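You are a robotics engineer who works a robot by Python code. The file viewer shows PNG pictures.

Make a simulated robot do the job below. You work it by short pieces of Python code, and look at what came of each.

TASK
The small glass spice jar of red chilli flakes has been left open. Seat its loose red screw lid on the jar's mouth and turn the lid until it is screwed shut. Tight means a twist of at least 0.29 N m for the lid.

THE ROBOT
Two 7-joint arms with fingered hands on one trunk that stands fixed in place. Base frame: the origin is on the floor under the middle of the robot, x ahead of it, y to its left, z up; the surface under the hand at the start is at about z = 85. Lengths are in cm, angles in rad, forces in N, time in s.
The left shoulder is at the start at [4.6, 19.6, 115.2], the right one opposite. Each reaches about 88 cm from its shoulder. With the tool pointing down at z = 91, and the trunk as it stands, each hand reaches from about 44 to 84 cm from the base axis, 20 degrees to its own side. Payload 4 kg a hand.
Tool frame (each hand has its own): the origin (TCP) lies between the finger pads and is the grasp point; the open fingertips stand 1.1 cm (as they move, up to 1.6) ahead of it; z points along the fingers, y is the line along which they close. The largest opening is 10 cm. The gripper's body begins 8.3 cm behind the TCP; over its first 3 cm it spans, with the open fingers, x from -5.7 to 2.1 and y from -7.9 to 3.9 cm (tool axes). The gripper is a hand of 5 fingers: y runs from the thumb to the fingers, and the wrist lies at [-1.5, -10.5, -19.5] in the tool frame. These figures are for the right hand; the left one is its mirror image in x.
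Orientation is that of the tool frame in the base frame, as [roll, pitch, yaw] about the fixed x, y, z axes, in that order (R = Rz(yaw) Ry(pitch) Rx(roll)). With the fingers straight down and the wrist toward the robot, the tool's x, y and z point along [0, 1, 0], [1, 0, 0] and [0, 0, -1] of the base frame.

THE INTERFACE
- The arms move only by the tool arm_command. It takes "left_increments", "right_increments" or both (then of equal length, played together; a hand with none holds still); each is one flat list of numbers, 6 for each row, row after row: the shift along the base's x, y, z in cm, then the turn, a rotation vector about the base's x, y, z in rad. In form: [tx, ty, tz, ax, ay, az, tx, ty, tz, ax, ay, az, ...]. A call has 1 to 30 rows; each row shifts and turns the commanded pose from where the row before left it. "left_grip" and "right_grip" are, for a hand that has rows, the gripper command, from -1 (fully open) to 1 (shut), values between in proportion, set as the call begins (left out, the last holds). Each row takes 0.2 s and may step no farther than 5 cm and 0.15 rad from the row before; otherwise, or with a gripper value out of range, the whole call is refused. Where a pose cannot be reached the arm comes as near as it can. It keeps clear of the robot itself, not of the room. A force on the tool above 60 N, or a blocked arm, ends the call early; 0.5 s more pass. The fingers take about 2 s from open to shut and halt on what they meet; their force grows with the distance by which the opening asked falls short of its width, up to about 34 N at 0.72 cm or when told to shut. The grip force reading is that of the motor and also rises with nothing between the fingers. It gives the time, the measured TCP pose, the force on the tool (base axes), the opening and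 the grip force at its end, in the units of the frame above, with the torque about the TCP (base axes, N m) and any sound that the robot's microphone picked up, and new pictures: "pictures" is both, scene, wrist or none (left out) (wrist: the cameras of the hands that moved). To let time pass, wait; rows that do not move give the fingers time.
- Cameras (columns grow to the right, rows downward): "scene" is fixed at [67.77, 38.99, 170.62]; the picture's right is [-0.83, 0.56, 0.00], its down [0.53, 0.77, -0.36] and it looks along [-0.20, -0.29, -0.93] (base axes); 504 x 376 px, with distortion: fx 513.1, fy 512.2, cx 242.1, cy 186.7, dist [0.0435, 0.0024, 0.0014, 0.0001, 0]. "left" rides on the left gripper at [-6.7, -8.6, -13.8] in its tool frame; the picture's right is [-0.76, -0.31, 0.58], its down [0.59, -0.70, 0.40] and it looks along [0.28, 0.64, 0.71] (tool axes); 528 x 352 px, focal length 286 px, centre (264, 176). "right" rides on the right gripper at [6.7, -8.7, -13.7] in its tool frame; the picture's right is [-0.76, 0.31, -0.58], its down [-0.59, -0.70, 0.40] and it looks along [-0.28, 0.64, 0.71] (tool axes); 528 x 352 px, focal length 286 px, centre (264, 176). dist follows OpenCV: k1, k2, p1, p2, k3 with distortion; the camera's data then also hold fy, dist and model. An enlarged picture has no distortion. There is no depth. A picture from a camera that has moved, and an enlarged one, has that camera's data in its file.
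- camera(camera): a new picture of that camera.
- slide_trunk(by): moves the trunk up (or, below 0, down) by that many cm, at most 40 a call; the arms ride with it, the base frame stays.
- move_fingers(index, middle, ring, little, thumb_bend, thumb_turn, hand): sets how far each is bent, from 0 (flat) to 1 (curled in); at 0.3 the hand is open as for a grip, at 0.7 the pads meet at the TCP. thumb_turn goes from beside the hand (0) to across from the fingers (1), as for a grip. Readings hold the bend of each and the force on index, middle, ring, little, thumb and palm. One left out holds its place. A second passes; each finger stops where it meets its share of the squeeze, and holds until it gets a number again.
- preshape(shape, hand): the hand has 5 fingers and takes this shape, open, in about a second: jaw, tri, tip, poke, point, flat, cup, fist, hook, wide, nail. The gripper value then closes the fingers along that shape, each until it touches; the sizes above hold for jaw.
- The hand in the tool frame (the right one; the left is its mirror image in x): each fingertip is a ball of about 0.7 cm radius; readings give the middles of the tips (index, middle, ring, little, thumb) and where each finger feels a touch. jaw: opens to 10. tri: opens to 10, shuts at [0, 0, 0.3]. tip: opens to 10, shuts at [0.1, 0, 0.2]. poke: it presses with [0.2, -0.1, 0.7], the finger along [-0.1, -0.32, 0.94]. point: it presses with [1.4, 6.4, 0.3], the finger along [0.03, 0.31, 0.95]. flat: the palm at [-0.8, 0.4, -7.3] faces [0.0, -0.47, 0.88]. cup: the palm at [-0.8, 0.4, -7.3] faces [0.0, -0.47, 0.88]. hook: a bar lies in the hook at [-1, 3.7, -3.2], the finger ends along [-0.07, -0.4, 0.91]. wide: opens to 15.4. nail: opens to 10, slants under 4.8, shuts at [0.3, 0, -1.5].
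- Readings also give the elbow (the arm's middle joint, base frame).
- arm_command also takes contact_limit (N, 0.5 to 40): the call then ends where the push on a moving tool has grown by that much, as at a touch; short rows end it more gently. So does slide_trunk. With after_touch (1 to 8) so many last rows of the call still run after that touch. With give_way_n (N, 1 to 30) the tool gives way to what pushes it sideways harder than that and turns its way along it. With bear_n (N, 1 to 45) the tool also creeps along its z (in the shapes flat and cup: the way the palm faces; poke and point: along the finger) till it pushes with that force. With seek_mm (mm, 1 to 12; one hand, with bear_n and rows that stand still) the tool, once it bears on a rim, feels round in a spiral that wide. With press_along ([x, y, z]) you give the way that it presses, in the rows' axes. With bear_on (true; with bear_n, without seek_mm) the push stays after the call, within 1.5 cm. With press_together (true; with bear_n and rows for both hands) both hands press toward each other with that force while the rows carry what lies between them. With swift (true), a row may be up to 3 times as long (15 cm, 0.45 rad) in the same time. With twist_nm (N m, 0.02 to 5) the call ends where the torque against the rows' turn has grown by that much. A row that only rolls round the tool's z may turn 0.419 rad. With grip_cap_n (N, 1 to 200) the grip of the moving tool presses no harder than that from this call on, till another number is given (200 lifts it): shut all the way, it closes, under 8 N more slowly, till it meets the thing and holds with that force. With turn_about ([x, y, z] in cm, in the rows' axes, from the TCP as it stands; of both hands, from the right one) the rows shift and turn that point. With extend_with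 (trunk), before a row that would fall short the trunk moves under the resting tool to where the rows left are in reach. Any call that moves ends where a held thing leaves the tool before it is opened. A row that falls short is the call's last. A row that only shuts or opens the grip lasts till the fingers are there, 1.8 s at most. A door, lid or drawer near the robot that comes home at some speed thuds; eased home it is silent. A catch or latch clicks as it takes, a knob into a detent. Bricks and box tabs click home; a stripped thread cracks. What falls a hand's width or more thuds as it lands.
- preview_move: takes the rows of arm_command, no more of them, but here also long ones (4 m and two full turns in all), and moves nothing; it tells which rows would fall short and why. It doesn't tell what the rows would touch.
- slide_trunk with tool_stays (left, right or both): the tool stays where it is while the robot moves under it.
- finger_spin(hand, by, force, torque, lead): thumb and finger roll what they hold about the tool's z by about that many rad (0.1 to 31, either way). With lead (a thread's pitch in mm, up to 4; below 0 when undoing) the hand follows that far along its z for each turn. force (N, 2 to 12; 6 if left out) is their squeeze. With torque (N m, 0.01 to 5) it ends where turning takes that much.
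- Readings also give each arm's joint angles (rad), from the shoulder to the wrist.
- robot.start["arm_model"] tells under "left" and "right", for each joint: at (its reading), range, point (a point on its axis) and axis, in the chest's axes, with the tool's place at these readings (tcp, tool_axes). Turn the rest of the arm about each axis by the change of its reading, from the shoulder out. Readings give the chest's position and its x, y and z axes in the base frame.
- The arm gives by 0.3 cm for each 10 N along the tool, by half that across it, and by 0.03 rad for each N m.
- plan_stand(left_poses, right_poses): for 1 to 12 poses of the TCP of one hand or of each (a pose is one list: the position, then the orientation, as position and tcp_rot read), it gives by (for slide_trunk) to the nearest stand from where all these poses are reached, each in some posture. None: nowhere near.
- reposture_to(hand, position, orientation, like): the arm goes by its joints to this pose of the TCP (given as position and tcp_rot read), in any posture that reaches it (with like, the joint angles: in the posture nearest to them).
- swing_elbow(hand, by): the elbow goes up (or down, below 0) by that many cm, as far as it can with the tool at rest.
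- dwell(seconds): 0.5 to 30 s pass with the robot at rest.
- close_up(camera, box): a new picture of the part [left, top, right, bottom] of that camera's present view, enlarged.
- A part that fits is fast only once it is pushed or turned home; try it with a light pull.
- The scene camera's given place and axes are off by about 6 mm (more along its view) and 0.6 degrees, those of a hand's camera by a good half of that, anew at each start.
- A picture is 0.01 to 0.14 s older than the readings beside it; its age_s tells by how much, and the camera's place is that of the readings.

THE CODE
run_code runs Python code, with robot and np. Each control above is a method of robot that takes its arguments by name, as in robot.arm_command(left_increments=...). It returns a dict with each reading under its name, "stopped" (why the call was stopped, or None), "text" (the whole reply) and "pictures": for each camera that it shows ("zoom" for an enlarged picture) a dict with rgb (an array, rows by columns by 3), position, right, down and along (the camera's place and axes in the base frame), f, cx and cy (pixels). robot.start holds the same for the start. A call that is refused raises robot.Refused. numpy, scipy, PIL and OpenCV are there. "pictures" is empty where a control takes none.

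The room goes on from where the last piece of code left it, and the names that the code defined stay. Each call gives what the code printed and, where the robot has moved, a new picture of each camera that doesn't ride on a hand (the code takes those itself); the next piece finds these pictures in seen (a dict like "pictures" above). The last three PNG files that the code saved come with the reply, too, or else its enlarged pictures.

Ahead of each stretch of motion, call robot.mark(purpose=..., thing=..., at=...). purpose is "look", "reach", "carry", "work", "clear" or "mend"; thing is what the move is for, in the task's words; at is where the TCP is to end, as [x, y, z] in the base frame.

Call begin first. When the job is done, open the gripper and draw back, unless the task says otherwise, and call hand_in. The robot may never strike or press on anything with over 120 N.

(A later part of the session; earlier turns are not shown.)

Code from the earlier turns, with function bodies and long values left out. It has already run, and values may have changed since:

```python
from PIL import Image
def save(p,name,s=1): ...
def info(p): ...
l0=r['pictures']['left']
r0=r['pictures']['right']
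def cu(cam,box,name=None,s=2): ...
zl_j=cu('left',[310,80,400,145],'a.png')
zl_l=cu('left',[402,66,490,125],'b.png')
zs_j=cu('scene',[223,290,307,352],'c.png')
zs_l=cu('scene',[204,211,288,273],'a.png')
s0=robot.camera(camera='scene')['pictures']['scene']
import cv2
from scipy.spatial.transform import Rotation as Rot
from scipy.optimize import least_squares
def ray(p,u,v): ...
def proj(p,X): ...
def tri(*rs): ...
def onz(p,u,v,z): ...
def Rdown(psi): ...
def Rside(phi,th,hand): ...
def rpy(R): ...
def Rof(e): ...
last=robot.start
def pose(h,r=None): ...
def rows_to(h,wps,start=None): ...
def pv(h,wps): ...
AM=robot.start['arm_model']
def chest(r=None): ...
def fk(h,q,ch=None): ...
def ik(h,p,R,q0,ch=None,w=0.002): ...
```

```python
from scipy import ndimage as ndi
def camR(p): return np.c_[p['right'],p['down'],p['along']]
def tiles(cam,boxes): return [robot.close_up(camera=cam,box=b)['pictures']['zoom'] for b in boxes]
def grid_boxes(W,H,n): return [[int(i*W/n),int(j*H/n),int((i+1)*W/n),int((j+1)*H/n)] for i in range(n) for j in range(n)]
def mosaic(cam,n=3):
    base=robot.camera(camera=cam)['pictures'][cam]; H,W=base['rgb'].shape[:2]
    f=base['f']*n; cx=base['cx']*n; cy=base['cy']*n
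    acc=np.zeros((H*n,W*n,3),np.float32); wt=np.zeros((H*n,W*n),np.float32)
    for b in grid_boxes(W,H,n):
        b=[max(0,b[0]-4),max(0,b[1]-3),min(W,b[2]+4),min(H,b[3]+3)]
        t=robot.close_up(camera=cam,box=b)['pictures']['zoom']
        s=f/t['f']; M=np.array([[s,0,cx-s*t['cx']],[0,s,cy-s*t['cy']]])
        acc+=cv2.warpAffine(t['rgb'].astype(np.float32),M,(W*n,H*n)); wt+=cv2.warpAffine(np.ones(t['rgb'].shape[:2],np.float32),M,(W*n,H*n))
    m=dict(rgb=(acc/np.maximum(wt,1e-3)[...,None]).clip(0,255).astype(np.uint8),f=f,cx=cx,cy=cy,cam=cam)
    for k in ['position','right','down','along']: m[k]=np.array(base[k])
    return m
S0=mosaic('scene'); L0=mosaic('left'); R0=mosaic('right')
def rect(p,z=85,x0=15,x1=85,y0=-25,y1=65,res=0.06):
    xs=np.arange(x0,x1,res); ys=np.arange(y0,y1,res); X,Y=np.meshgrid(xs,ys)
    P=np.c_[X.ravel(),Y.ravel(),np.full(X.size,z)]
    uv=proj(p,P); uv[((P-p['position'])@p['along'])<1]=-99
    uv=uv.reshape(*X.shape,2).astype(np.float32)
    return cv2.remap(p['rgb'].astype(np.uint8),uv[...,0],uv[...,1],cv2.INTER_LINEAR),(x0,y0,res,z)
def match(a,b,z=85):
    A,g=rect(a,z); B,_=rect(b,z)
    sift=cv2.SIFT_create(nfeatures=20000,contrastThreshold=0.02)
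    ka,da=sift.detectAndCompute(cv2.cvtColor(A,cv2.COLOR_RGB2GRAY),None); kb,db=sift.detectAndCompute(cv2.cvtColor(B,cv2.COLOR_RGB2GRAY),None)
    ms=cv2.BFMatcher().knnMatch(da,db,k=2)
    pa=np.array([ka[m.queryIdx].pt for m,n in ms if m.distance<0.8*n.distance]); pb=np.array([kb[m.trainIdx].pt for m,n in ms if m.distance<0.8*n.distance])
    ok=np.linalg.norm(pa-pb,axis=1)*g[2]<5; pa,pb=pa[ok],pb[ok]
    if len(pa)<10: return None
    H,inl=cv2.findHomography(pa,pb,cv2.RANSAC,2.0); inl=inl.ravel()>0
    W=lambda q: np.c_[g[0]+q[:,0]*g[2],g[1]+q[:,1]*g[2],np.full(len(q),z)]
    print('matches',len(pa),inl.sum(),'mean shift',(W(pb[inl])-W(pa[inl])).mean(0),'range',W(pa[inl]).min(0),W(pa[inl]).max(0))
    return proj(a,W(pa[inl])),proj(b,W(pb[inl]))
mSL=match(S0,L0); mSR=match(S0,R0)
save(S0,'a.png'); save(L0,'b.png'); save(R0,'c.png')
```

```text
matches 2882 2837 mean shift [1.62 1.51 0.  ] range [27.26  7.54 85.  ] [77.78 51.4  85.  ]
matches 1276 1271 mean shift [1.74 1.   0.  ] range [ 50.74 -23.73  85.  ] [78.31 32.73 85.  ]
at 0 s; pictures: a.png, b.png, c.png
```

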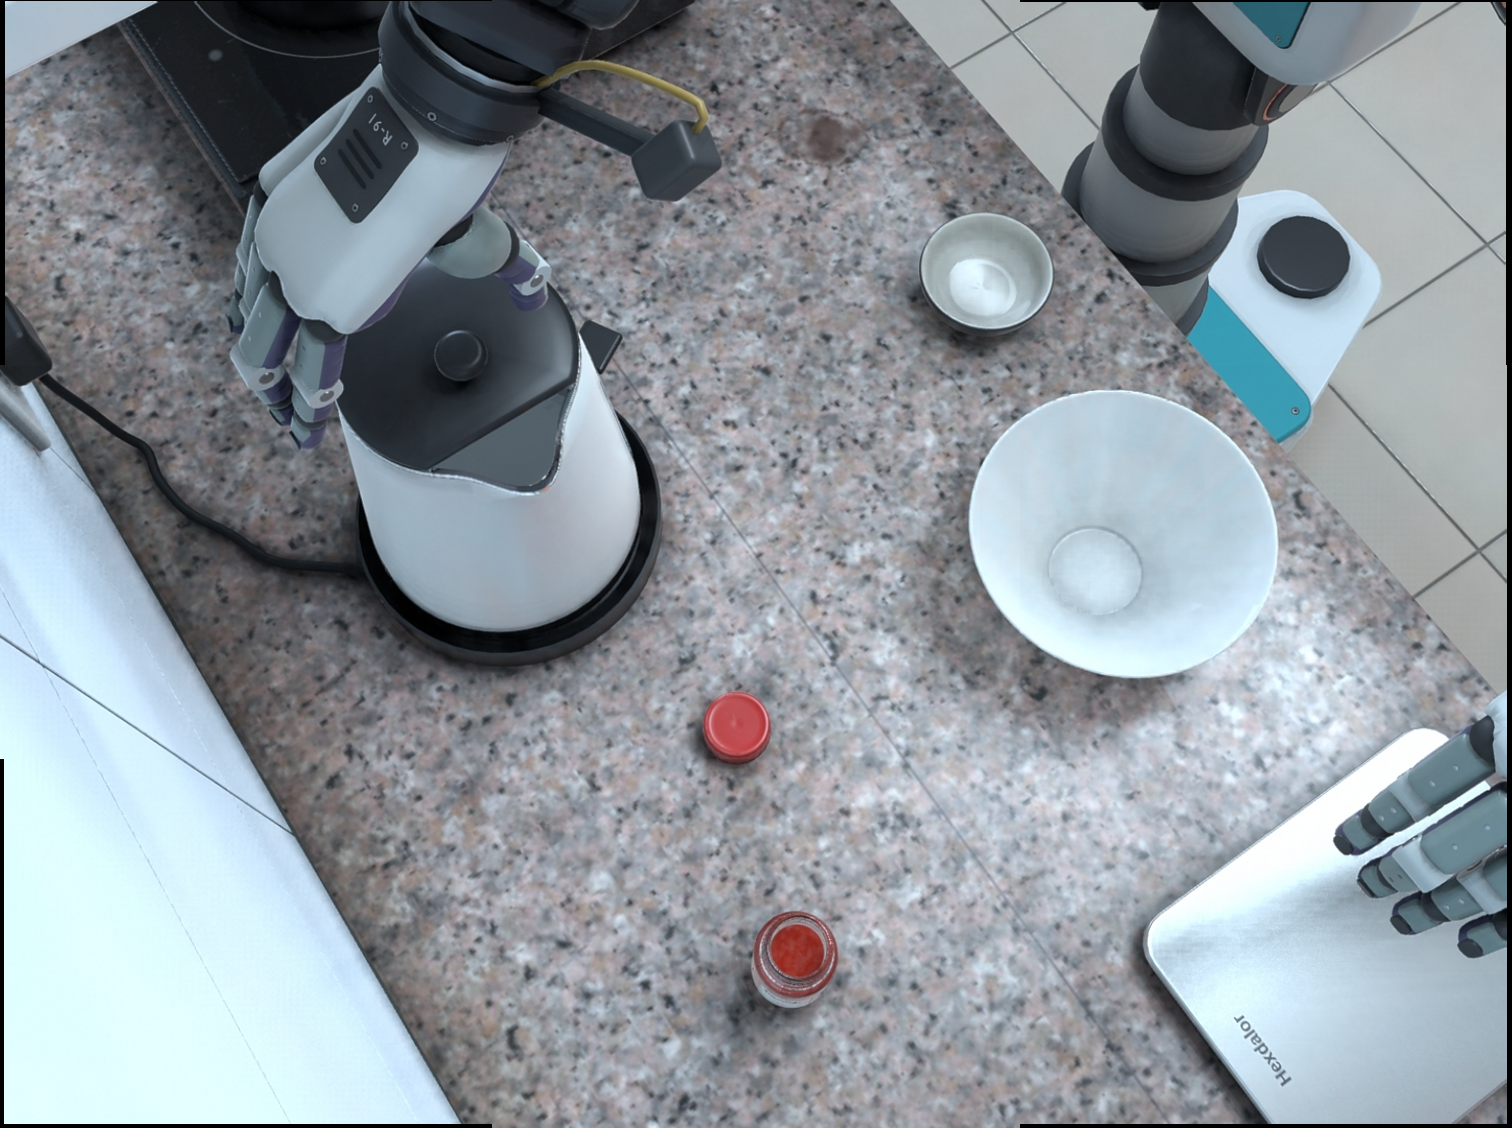

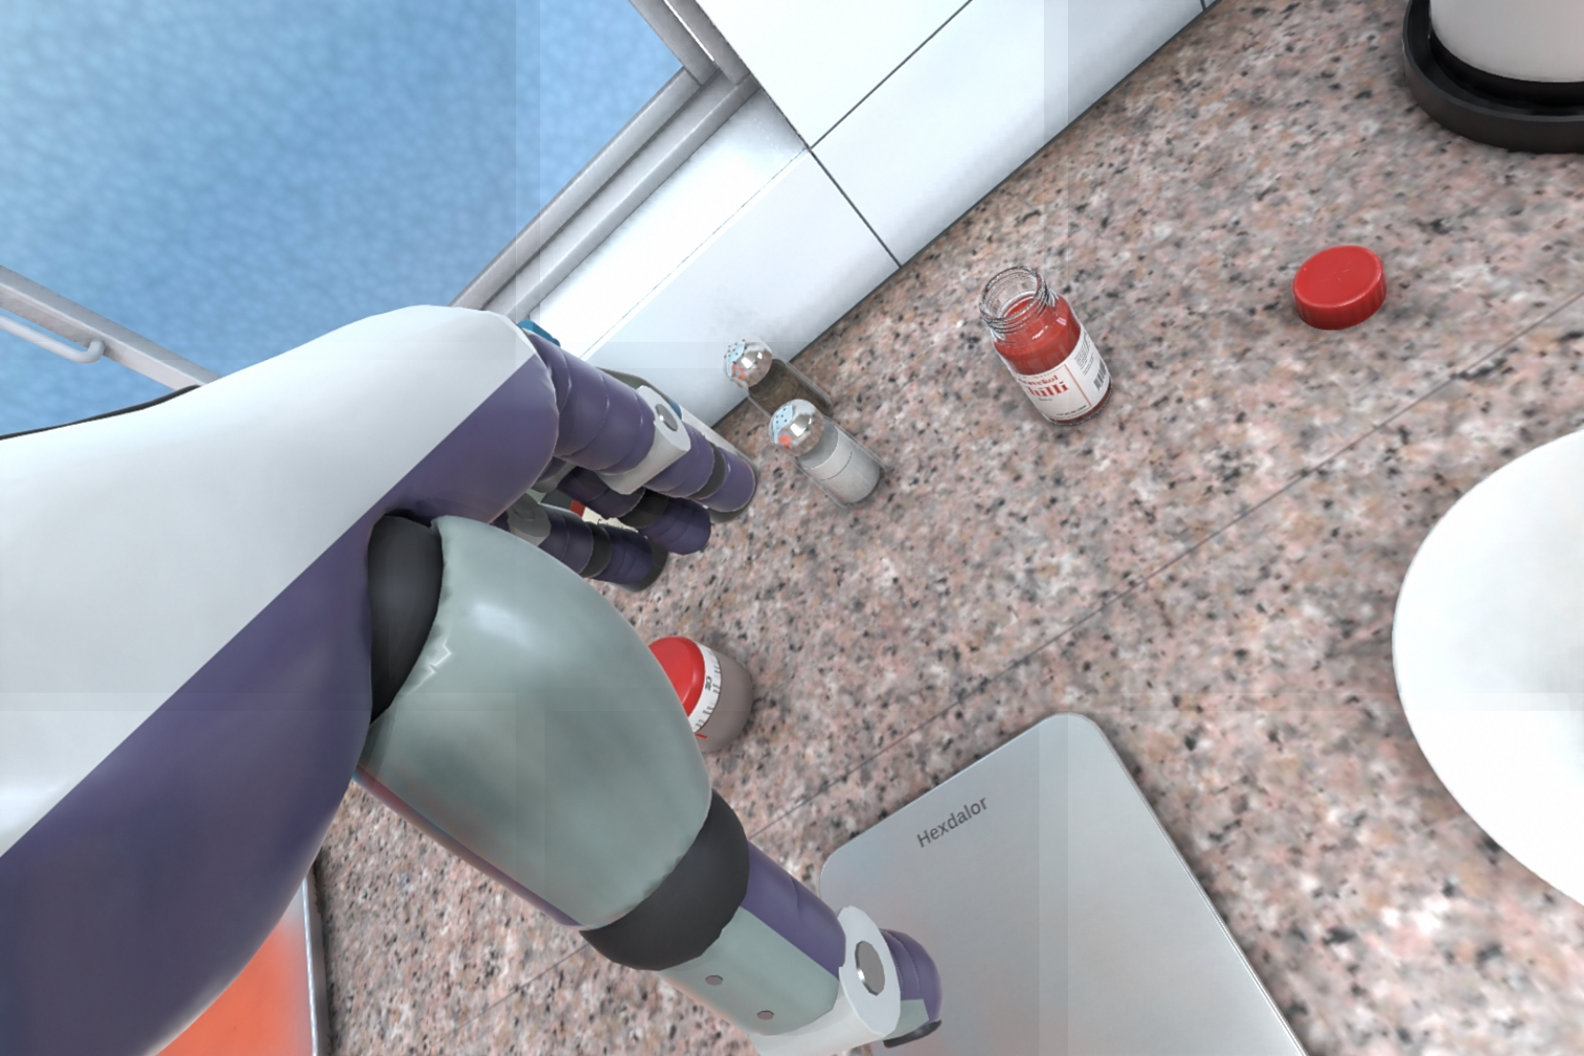

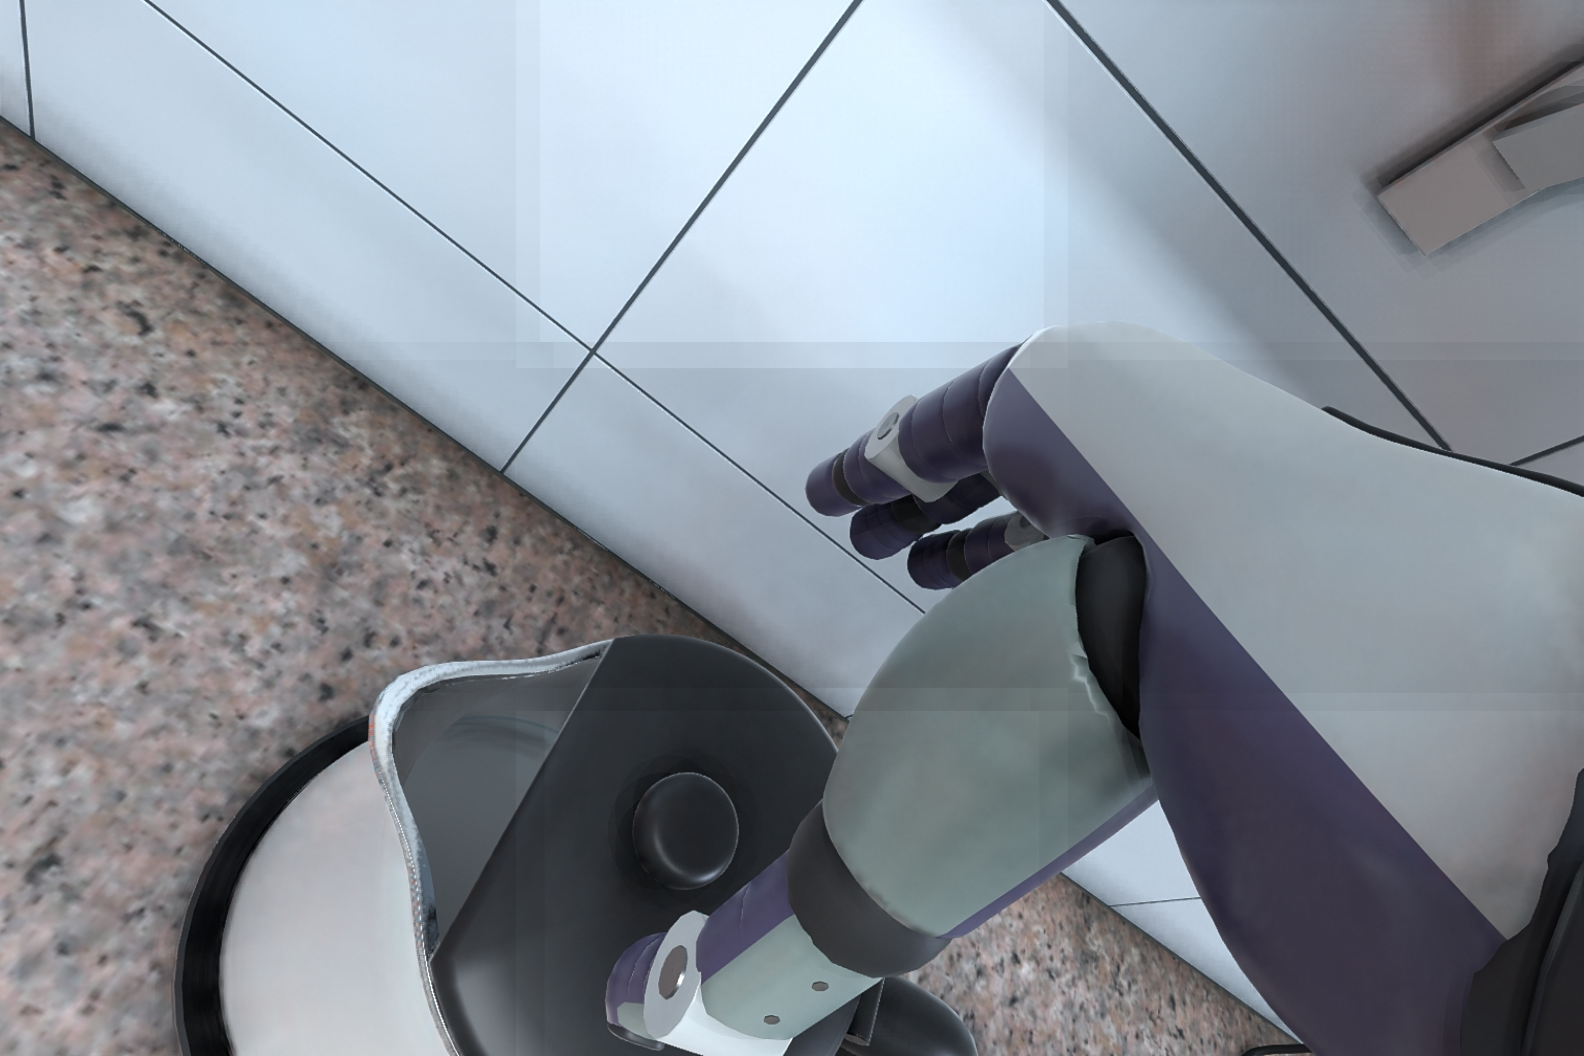

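```python
CAMS=['scene','left','right']
def corr(p,x,cam=None):
    i=CAMS.index(cam or p['cam']); d=x[6*i:6*i+6]; C=camR(p); u,_,vt=np.linalg.svd(C); C=u@vt
    C2=C@Rot.from_rotvec(d[:3]).as_matrix(); q=dict(p)
    q['position']=np.array(p['position'])+C@d[3:]; q['right'],q['down'],q['along']=C2.T
    return q
def onzv(p,uv,z):
    uv=np.atleast_2d(uv).astype(float)
    d=p['along'][None]+((uv[:,0]-p['cx'])/p['f'])[:,None]*p['right']+((uv[:,1]-p['cy'])/p['f'])[:,None]*p['down']
    return p['position']+d*((z-p['position'][2])/d[:,2])[:,None]
def tipsW(h,r):
    p,R=pose(h,r); return p+np.array(r[h+'_fingertips'])@R.T
pairs=[(S0,L0,mSL),(S0,R0,mSR)]
TL,TR=tipsW('left',robot.start),tipsW('right',robot.start)
print(proj(S0,TL),proj(S0,TR),proj(L0,TL),proj(R0,TR),sep='\n')
pobs=[]
def solve(x0=None,zprior=(85,0.5)):
    sub=[]
    rng=np.random.default_rng(0)
    for a,b,m in pairs:
        k=rng.choice(len(m[0]),min(250,len(m[0])),replace=False); sub.append((a,b,m[0][k],m[1][k]))
    def f(x):
        z=x[18]; res=[]
        for a,b,ua,ub in sub:
            res.append(((onzv(corr(a,x),ua,z)-onzv(corr(b,x),ub,z))[:,:2]/0.15).ravel())
        for p,X,uv,s in pobs: res.append(((proj(corr(p,x),X)-uv)/s).ravel())
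        res.append(x[0:3]/np.radians(0.5)); res.append(x[3:6]/np.array([.5,.5,.9]))
        for i in (6,12): res.append(x[i:i+3]/np.radians(0.3)); res.append(x[i+3:i+6]/0.3)
        res.append([(z-zprior[0])/zprior[1]])
        return np.concatenate(res)
    s=least_squares(f,x0 if x0 is not None else np.r_[np.zeros(18),85.],x_scale='jac')
    cov=np.linalg.inv(s.jac.T@s.jac)
    print('rms',np.sqrt(np.mean(s.fun[:500]**2))*0.15,'z',s.x[18],np.sqrt(cov[18,18]))
    for i in range(3): print(CAMS[i],np.degrees(s.x[6*i:6*i+3]),s.x[6*i+3:6*i+6])
    return s.x
X=solve()
print('lid',tri(ray(corr(zl_l,X,'left'),525/2,310/2),ray(corr(zs_l,X,'scene'),498/2,369/2)))
print('jar',tri(ray(corr(zl_j,X,'left'),330/2,191/2),ray(corr(zs_j,X,'scene'),517/2,322/2)))
print(proj(corr(S0,X),TL),proj(corr(S0,X),TR),proj(corr(L0,X),TL),proj(corr(R0,X),TR),sep='\n')
```

```text
[[1359.86  867.01]
 [1385.3   911.11]
 [1419.77  950.05]
 [1485.76  968.96]
 [1587.93  713.15]]
[[288.52 455.36]
 [267.68 430.47]
 [246.38 399.02]
 [222.19 341.4 ]
 [513.9  314.33]]
[[744.43 487.92]
 [701.42 533.04]
 [643.14 563.3 ]
 [540.16 578.52]
 [918.28 989.33]]
[[ 832.85  493.15]
 [ 877.05  536.67]
 [ 933.56  566.07]
 [1041.75  585.11]
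 [ 651.16 1004.92]]
rms 0.011412233405956321 z 85.20952443397337 0.34798581320519584
scene [-0.68 -0.02 -0.27] [-0.43  0.33 -1.06]
left [ 0.12  0.3  -0.11] [0.32 0.02 0.15]
right [-0.15 -0.12 -0.08] [-0.08 -0.01 -0.28]
lid (array([56.02, 22.07, 86.86]), [np.float64(0.05032953736876767), np.float64(0.050329537368764596)])
jar (array([61.03, 34.61, 95.04]), [np.float64(0.034334505739053105), np.float64(0.034334505739051197)])
[[1357.66  836.66]
 [1382.15  879.83]
 [1415.52  917.77]
 [1479.81  935.81]
 [1583.    687.64]]
[[306.65 428.85]
 [285.96 404.29]
 [265.   373.17]
 [241.63 316.1 ]
 [528.45 290.91]]
[[726.38 488.58]
 [683.5  534.  ]
 [624.8  564.39]
 [519.71 579.54]
 [894.4  995.62]]
[[ 837.67  491.82]
 [ 881.12  534.81]
 [ 936.86  563.91]
 [1043.73  582.83]
 [ 660.69  992.53]]
at 0 s; pictures: none, as the robot has not moved
```

```python
def circ(c,r,n=120):
    a=np.linspace(0,2*np.pi,n); return np.c_[c[0]+r*np.cos(a),c[1]+r*np.sin(a),np.full(n,c[2])]
def overlay(p,curves,name,s=2,pts=None):
    im=cv2.resize(p['rgb'].astype(np.uint8),None,fx=s,fy=s,interpolation=cv2.INTER_CUBIC)
    for cv_ in curves:
        uv=(proj(p,cv_)+0.5)*s-0.5
        cv2.polylines(im,[(uv*16).astype(np.int32)],False,(0,255,0),1,cv2.LINE_AA,4)
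    if pts is not None:
        for u in (proj(p,pts)+0.5)*s-0.5: cv2.circle(im,(int(u[0]),int(u[1])),3,(255,255,0),-1)
    if name: Image.fromarray(im).save(name)
    return im
ZC=X[18]
def fitcirc(obs,c0):
    def f(v):
        return np.concatenate([np.linalg.norm(onzv(p,uv,v[2])[:,:2]-v[:2],axis=1)-v[3] for p,uv in obs])
    s=least_squares(f,c0); return s.x,np.abs(s.fun).max()
Sc,Lc,Rc=corr(S0,X),corr(L0,X),corr(R0,X)
print('bowl',fitcirc([(Sc,[(970,520),(1120,391),(1277,540),(1140,677),(1020,425),(1030,640)]),(Lc,[(1393,640),(1430,520),(1583,431),(1450,785),(1583,905)])],[35,26,93,8]))
print('kbase',fitcirc([(Sc,[(661,510),(620,410),(356,520),(510,655)]),(Lc,[(1403,40),(1430,85),(1500,110)])],[59,3,87,9]))
print('knob',tri(ray(Sc,461,354),ray(Rc,686,828)),'spout',tri(ray(Sc,543,490),ray(Rc,380,695)))
print('switch',onzv(Sc,[(620,338)],88),onzv(Sc,[(620,338)],100),'dish',onzv(Sc,[(986,271),(920,271)],89))
jc=np.array([61.03,34.61]); lc=np.array([56.02,22.07])
cj=[circ([*jc,95.04],1.55),circ([*jc,92.5],2.2),circ([*jc,ZC+.2],2.2)]
cl=[circ([*lc,86.8],1.8),circ([*lc,ZC],1.85)]
a=overlay(corr(zl_j,X,'left'),cj,'a.png'); b=overlay(corr(zl_l,X,'left'),cl,'b.png'); c=overlay(corr(zs_j,X,'scene'),cj,'c.png')
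```

```text
bowl (array([33.24, 26.22, 92.97,  8.35]), np.float64(0.17796616250277886))
kbase (array([59.91,  4.13, 87.91,  8.94]), np.float64(0.04899559722691649))
knob (array([ 59.94,   5.28, 108.89]), [np.float64(0.017482130997785374), np.float64(0.017482130997793645)]) spout (array([ 59.99,  11.95, 106.1 ]), [np.float64(0.05532629341903646), np.float64(0.055326293419037186)])
switch [[48.48 -1.61 88.  ]] [[ 51.36   4.28 100.  ]] dish [[27.63  7.58 89.  ]
 [30.98  5.31 89.  ]]
at 0 s; pictures: a.png, b.png, c.png
```

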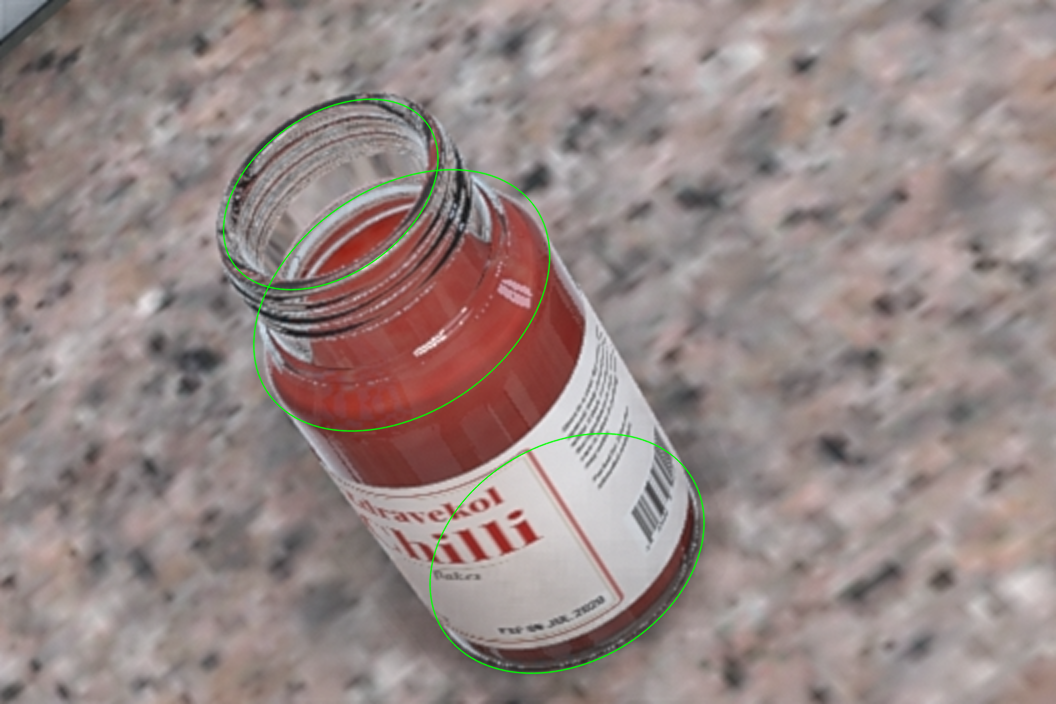

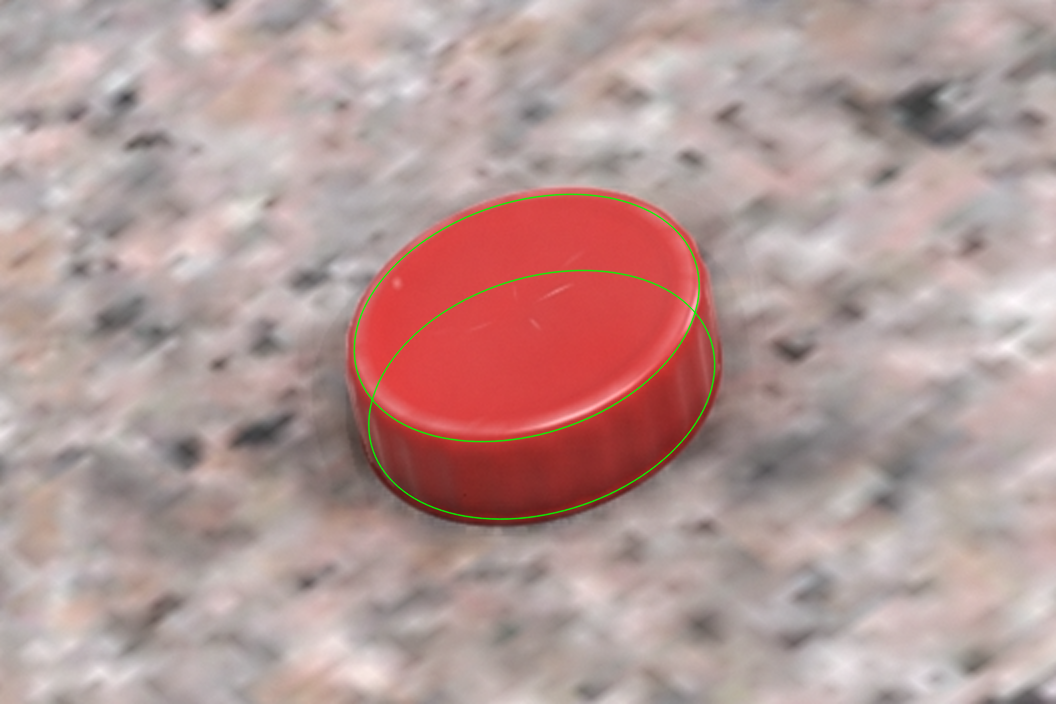

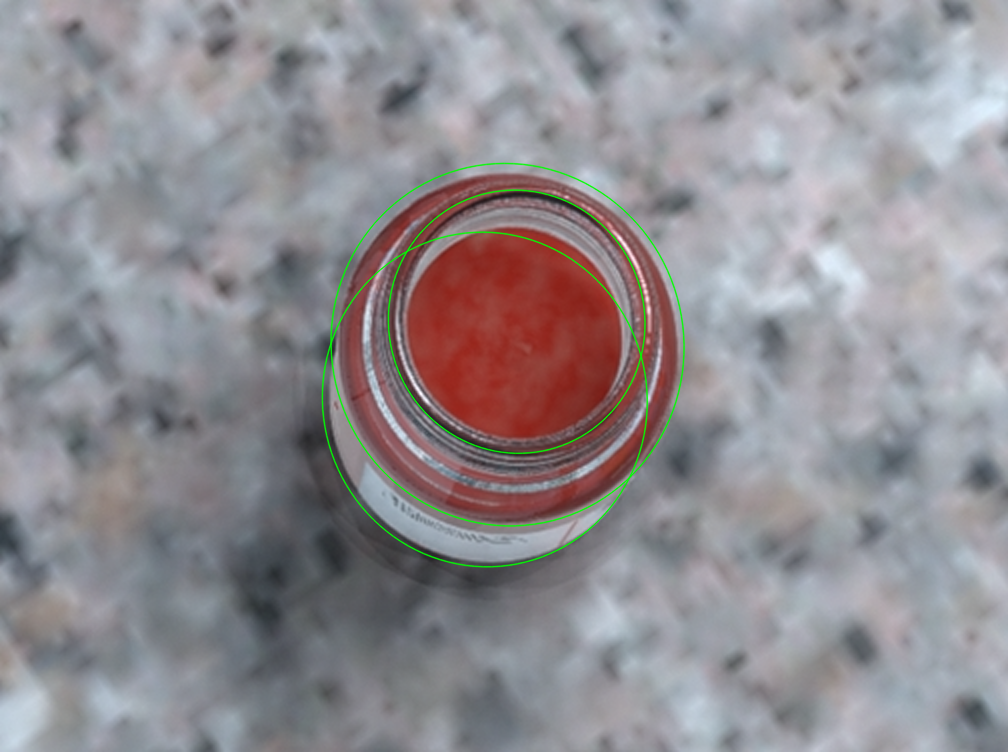

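```python
from scipy.interpolate import CubicSpline
from scipy.spatial.transform import RotationSpline, Slerp
def path(h,wps,n=None,vmax=3.8,wmax=0.13,start=None,ease=True):
    p,R=start or pose(h)
    P=np.array([p]+[np.array(w[0],float) for w in wps]); Q=Rot.from_matrix([R]+[w[1] for w in wps])
    seg=np.maximum(np.maximum(np.linalg.norm(np.diff(P,axis=0),axis=1)/vmax,(Q[1:]*Q[:-1].inv()).magnitude()/wmax),1e-3)
    s=np.r_[0,np.cumsum(seg)]
    cs=CubicSpline(s,P,bc_type='natural'); sl=Slerp(s,Q)
    n=n or int(np.ceil(s[-1]))+2
    w=np.ones(n)
    if ease and n>=4: w[0]=w[-1]=0.35; w[1]=w[-2]=0.75
    t=np.clip(np.cumsum(w)/w.sum()*s[-1],0,s[-1])
    poses=[(cs(x),sl(x).as_matrix()) for x in t]
    return rows_to(h,poses,(p,R)),poses
def show(r,hs=('left','right')):
    print('t',r['time_s'],'stopped',r['stopped'])
    for h in hs:
        for k in r:
            if k.startswith(h+'_'): print(' ',k,r[k])
    ex=[l for l in r['text'].split('\n') if not l.startswith(('left_','right_','time_s','chest axes','trunk travel'))]
    print(ex)
def do(name,**kw):
    global last
    r=getattr(robot,name)(**kw); last=r; return r
robot.mark(purpose='reach',thing='red screw lid',at=[56.0,22.1,86.6])
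r=do('preshape',shape='tip',hand='left'); show(r,['left'])
PSI=-20
rows,ps=path('left',[([52,27.5,101],Rdown(PSI*0.8)),([56.0,22.1,91],Rdown(PSI))])
print(len(rows)//6,robot.preview_move(left_increments=rows)['text'])
r=do('arm_command',left_increments=rows,left_grip=-0.25); show(r,['left'])
L1=mosaic('left'); save(L1,'a.png')
```

```text
t 0.9 stopped None
  left_position [37.6, 44.82, 113.71]
  left_tcp_rot [3.141, 0.0, 1.57]
  left_contact_force [0.0, -0.5, 0.2]
  left_moment [-0.02, -0.05, -0.01]
  left_grip_width 9.97
  left_grasp_force 0.0
  left_shape tip
  left_bend [0.3, 0.89, 0.9, 0.92, 0.29, 0.98]
  left_finger forces [0.0, 0.0, 0.1, 0.0, 0.1, 0.0]
  left_fingertips [[-0.09, 5.49, 0.01], [0.9, -1.05, -3.08], [2.41, -1.54, -3.42], [3.6, -1.39, -4.22], [0.01, -5.83, 0.28]]
  left_joint angles [0.147, 1.339, 0.763, 2.061, 1.477, -1.806, 0.333]
  left_elbow [7.21, 53.83, 109.44]
['chest position: [2.69, -0.12, 115.36]']
12 every row is in reach
left fingertips at the last pose, as now bent (base frame): [[61.0, 20.1, 91.1], [55.1, 23.3, 94.1], [55.3, 24.8, 94.6], [55.7, 25.8, 95.3], [50.4, 24.0, 90.8]]
t 3.8 stopped None
  left_position [56.19, 21.93, 90.98]
  left_tcp_rot [-3.141, 0.007, 1.223]
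  left_contact_force [0.2, -0.8, -0.1]
  left_moment [0.01, 0.03, 0.02]
  left_grip_width 6.11
  left_grasp_force 0.1
  left_shape tip
  left_bend [0.44, 0.91, 0.94, 0.96, 0.45, 1.0]
  left_finger forces [0.0, 0.0, 0.0, 0.1, 0.0, 0.0]
  left_fingertips [[-0.11, 3.83, 0.4], [0.93, -1.24, -3.17], [2.34, -1.6, -4.1], [3.32, -1.62, -4.91], [0.0, -3.89, 0.37]]
  left_joint angles [-0.848, 2.311, 0.564, 1.916, 1.239, -0.452, 0.916]
  left_elbow [25.66, 43.63, 127.74]
["left joints allow a turn about the tool's z of: [0.0, -1.396]", 'chest position: [2.66, 0.02, 115.2]']
at 4 s; pictures: scene, a.png
```

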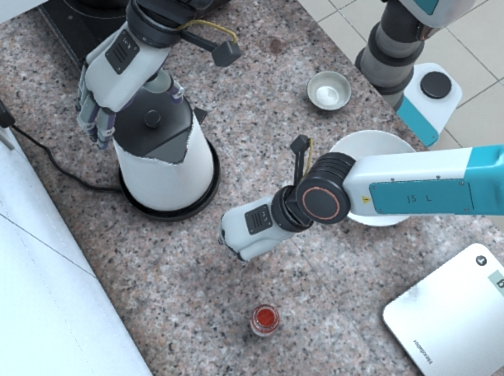

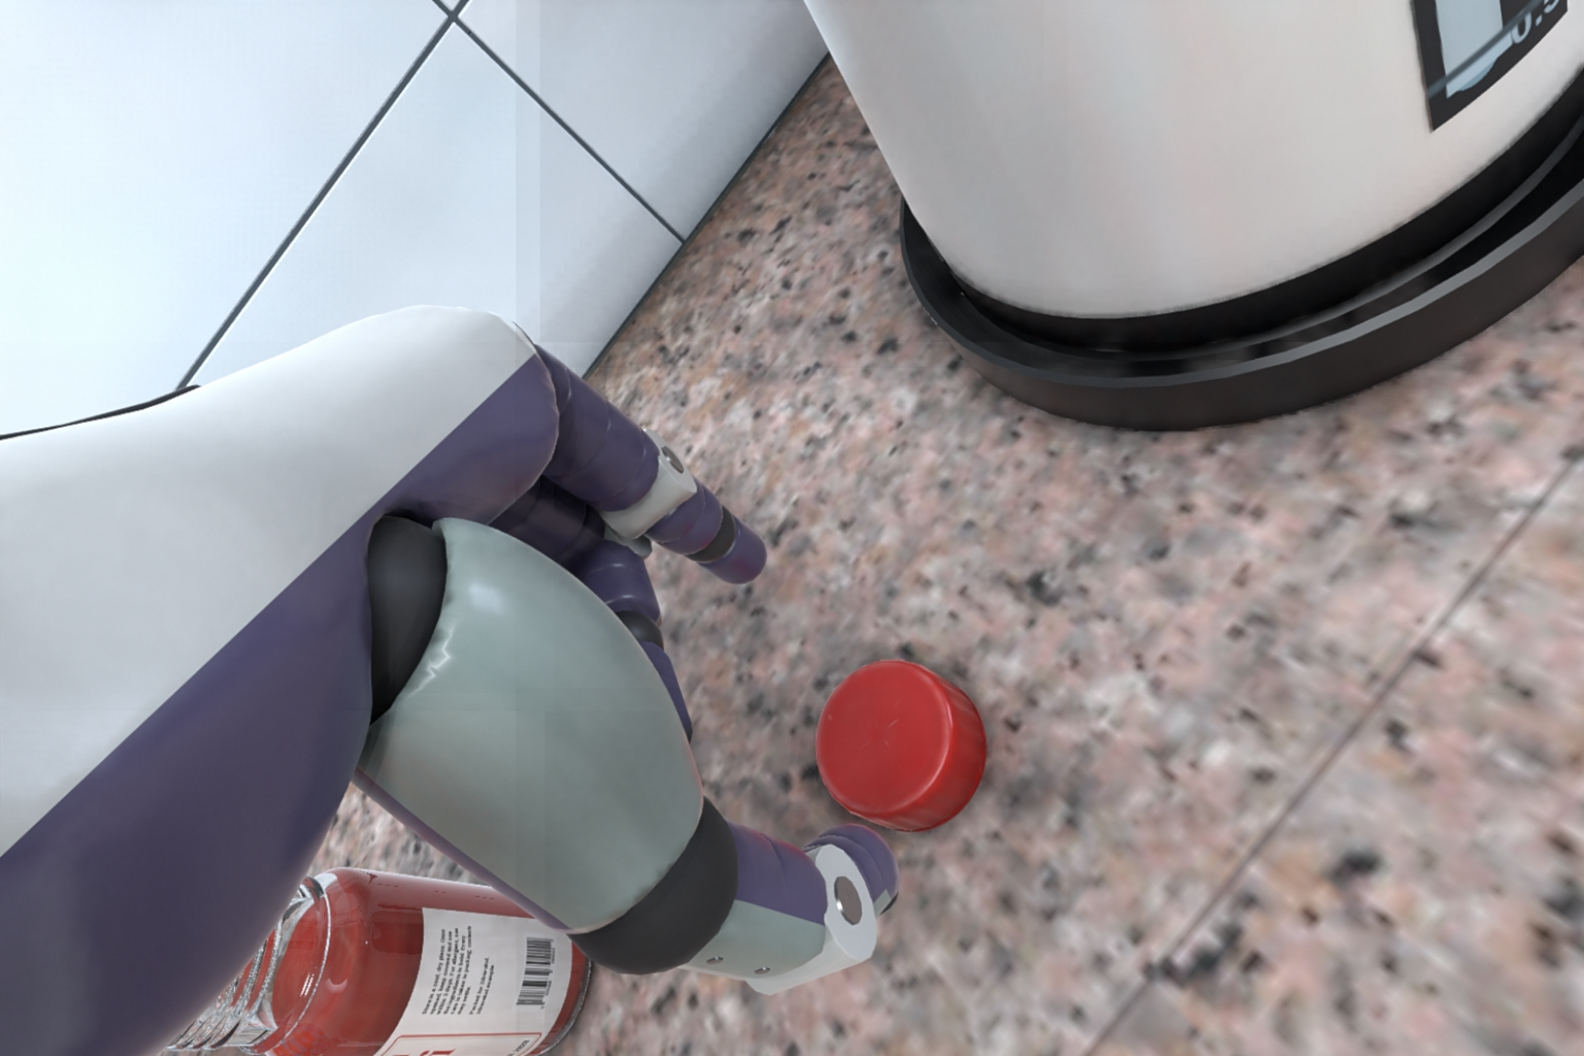

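```python
mSL1=match(S0,L1); mLL=match(L0,L1)
pairs+= [(S0,L1,mSL1),(L0,L1,mLL)]
X=solve(X); ZC=X[18]
lidp=tri(ray(corr(zl_l,X,'left'),525/2,310/2),ray(corr(zs_l,X,'scene'),498/2,369/2)); print('lid',lidp)
jarp=tri(ray(corr(zl_j,X,'left'),330/2,191/2),ray(corr(zs_j,X,'scene'),517/2,322/2)); print('jar',jarp)
z1=cu('left',[215,150,365,310]); z1['cam']='left'
lc=lidp[0][:2]
overlay(corr(z1,X),[circ([*lc,lidp[0][2]-0.15],1.88),circ([*lc,ZC],1.92)],'a.png',3,pts=tipsW('left',last))
print(proj(corr(L1,X),tipsW('left',last)))
```

```text
matches 1150 1143 mean shift [2.11 1.22 0.  ] range [44.13  4.18 85.  ] [77.78 31.68 85.  ]
matches 900 894 mean shift [ 0.38 -0.12  0.  ] range [46.42  9.86 85.  ] [80.03 40.91 85.  ]
rms 0.011868905158494624 z 84.9868934918102 0.20008011581978075
scene [-0.76 -0.19 -0.47] [-0.44  0.04 -1.3 ]
left [ 0.02  0.21 -0.3 ] [ 0.6  -0.03 -0.04]
right [-0.03 -0.11 -0.26] [ 0.16  0.11 -0.19]
lid (array([56.08, 21.78, 86.65]), [np.float64(0.04916429979733599), np.float64(0.04916429979733988)])
jar (array([61.05, 34.41, 94.88]), [np.float64(0.03162050179674301), np.float64(0.03162050179675773)])
[[735.78 555.54]
 [639.36 726.25]
 [543.36 776.08]
 [463.07 798.08]
 [845.15 873.46]]
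at 4 s; pictures: a.png
```

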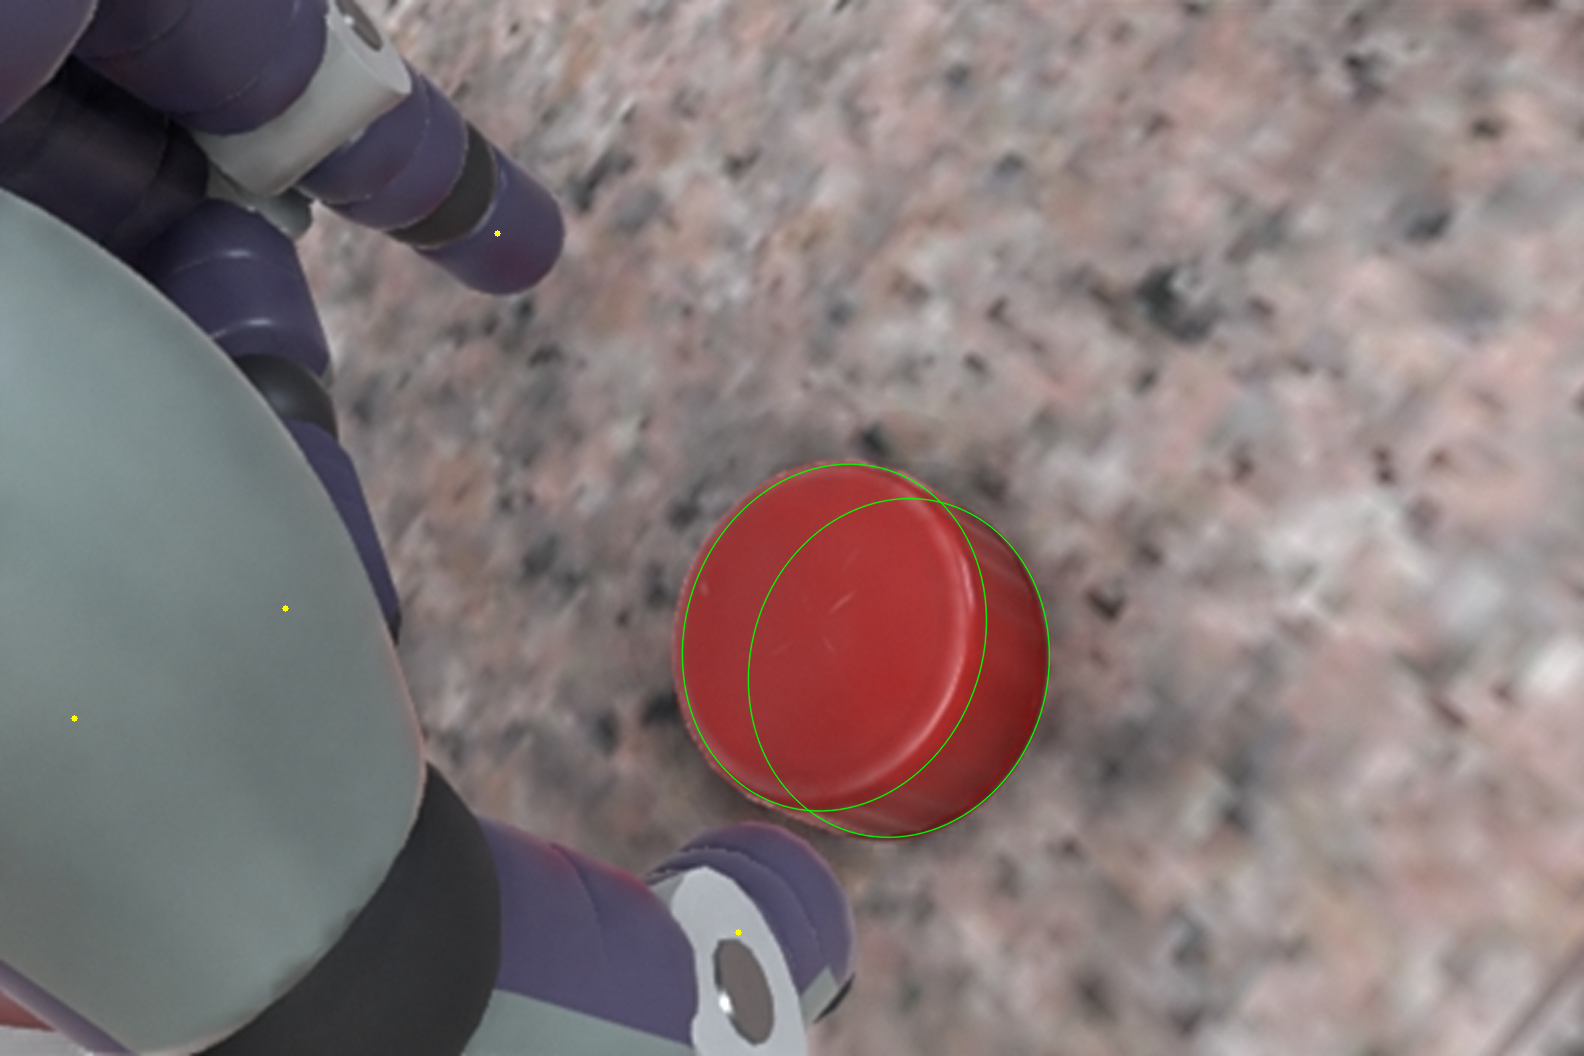

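```python
tgt=np.array([56.09,21.84,86.45])
robot.mark(purpose='reach',thing='red screw lid',at=list(tgt))
rows,ps=path('left',[(tgt,Rdown(PSI))],n=5)
r=do('arm_command',left_increments=rows,contact_limit=5); show(r,['left'])
if r['stopped'] is None:
    r=do('arm_command',left_increments=[0]*6,left_grip=1,grip_cap_n=10); show(r,['left'])
z1=cu('left',[200,150,350,310]); z1['cam']='left'
overlay(corr(z1,X),[circ([*lc,lidp[0][2]-0.15],1.88),circ([*lc,ZC],1.92)],'a.png',2,pts=tipsW('left',last))
```

```text
t 6.1 stopped None
  left_position [55.75, 21.79, 86.52]
  left_tcp_rot [3.138, -0.003, 1.217]
  left_contact_force [-0.6, -0.4, -0.8]
  left_moment [0.01, -0.03, 0.0]
  left_grip_width 6.11
  left_grasp_force 0.0
  left_shape tip
  left_bend [0.44, 0.91, 0.94, 0.96, 0.45, 1.0]
  left_finger forces [0.1, 0.1, 0.0, 0.0, 0.1, 0.0]
  left_fingertips [[-0.11, 3.83, 0.4], [0.93, -1.24, -3.17], [2.34, -1.6, -4.1], [3.32, -1.62, -4.91], [0.0, -3.89, 0.37]]
  left_joint angles [-0.984, 2.293, 0.609, 1.902, 1.021, -0.452, 1.061]
  left_elbow [26.86, 44.18, 124.6]
["left joints allow a turn about the tool's z of: [0.175, -1.222]", 'chest position: [2.6, -0.0, 115.22]']
t 7.8 stopped None
  left_position [55.93, 21.87, 86.58]
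  left_tcp_rot [3.138, -0.003, 1.219]
  left_contact_force [0.4, -0.5, 0.4]
  left_mean force [-0.01, 0.05, 0.17]
  left_moment [-0.01, 0.01, -0.01]
  left_grip_width 3.51
  left_grasp_force 9.5
  left_shape tip
  left_bend [0.58, 0.93, 0.95, 0.97, 0.54, 1.0]
  left_finger forces [6.5, 0.0, 0.0, 0.1, 6.5, 0.0]
  left_fingertips [[0.04, 2.1, 0.41], [0.89, -1.35, -3.47], [2.3, -1.71, -4.24], [3.3, -1.6, -5.08], [0.06, -2.8, 0.26]]
  left_touch [[0.04, 1.61, 0.32], None, None, None, [-0.1, -2.18, 0.21]]
  left_joint angles [-0.984, 2.293, 0.609, 1.901, 1.021, -0.452, 1.063]
  left_elbow [26.86, 44.18, 124.6]
["left joints allow a turn about the tool's z of: [0.175, -1.222]", 'chest position: [2.74, 0.07, 115.33]']
at 8 s; pictures: scene, a.png
```

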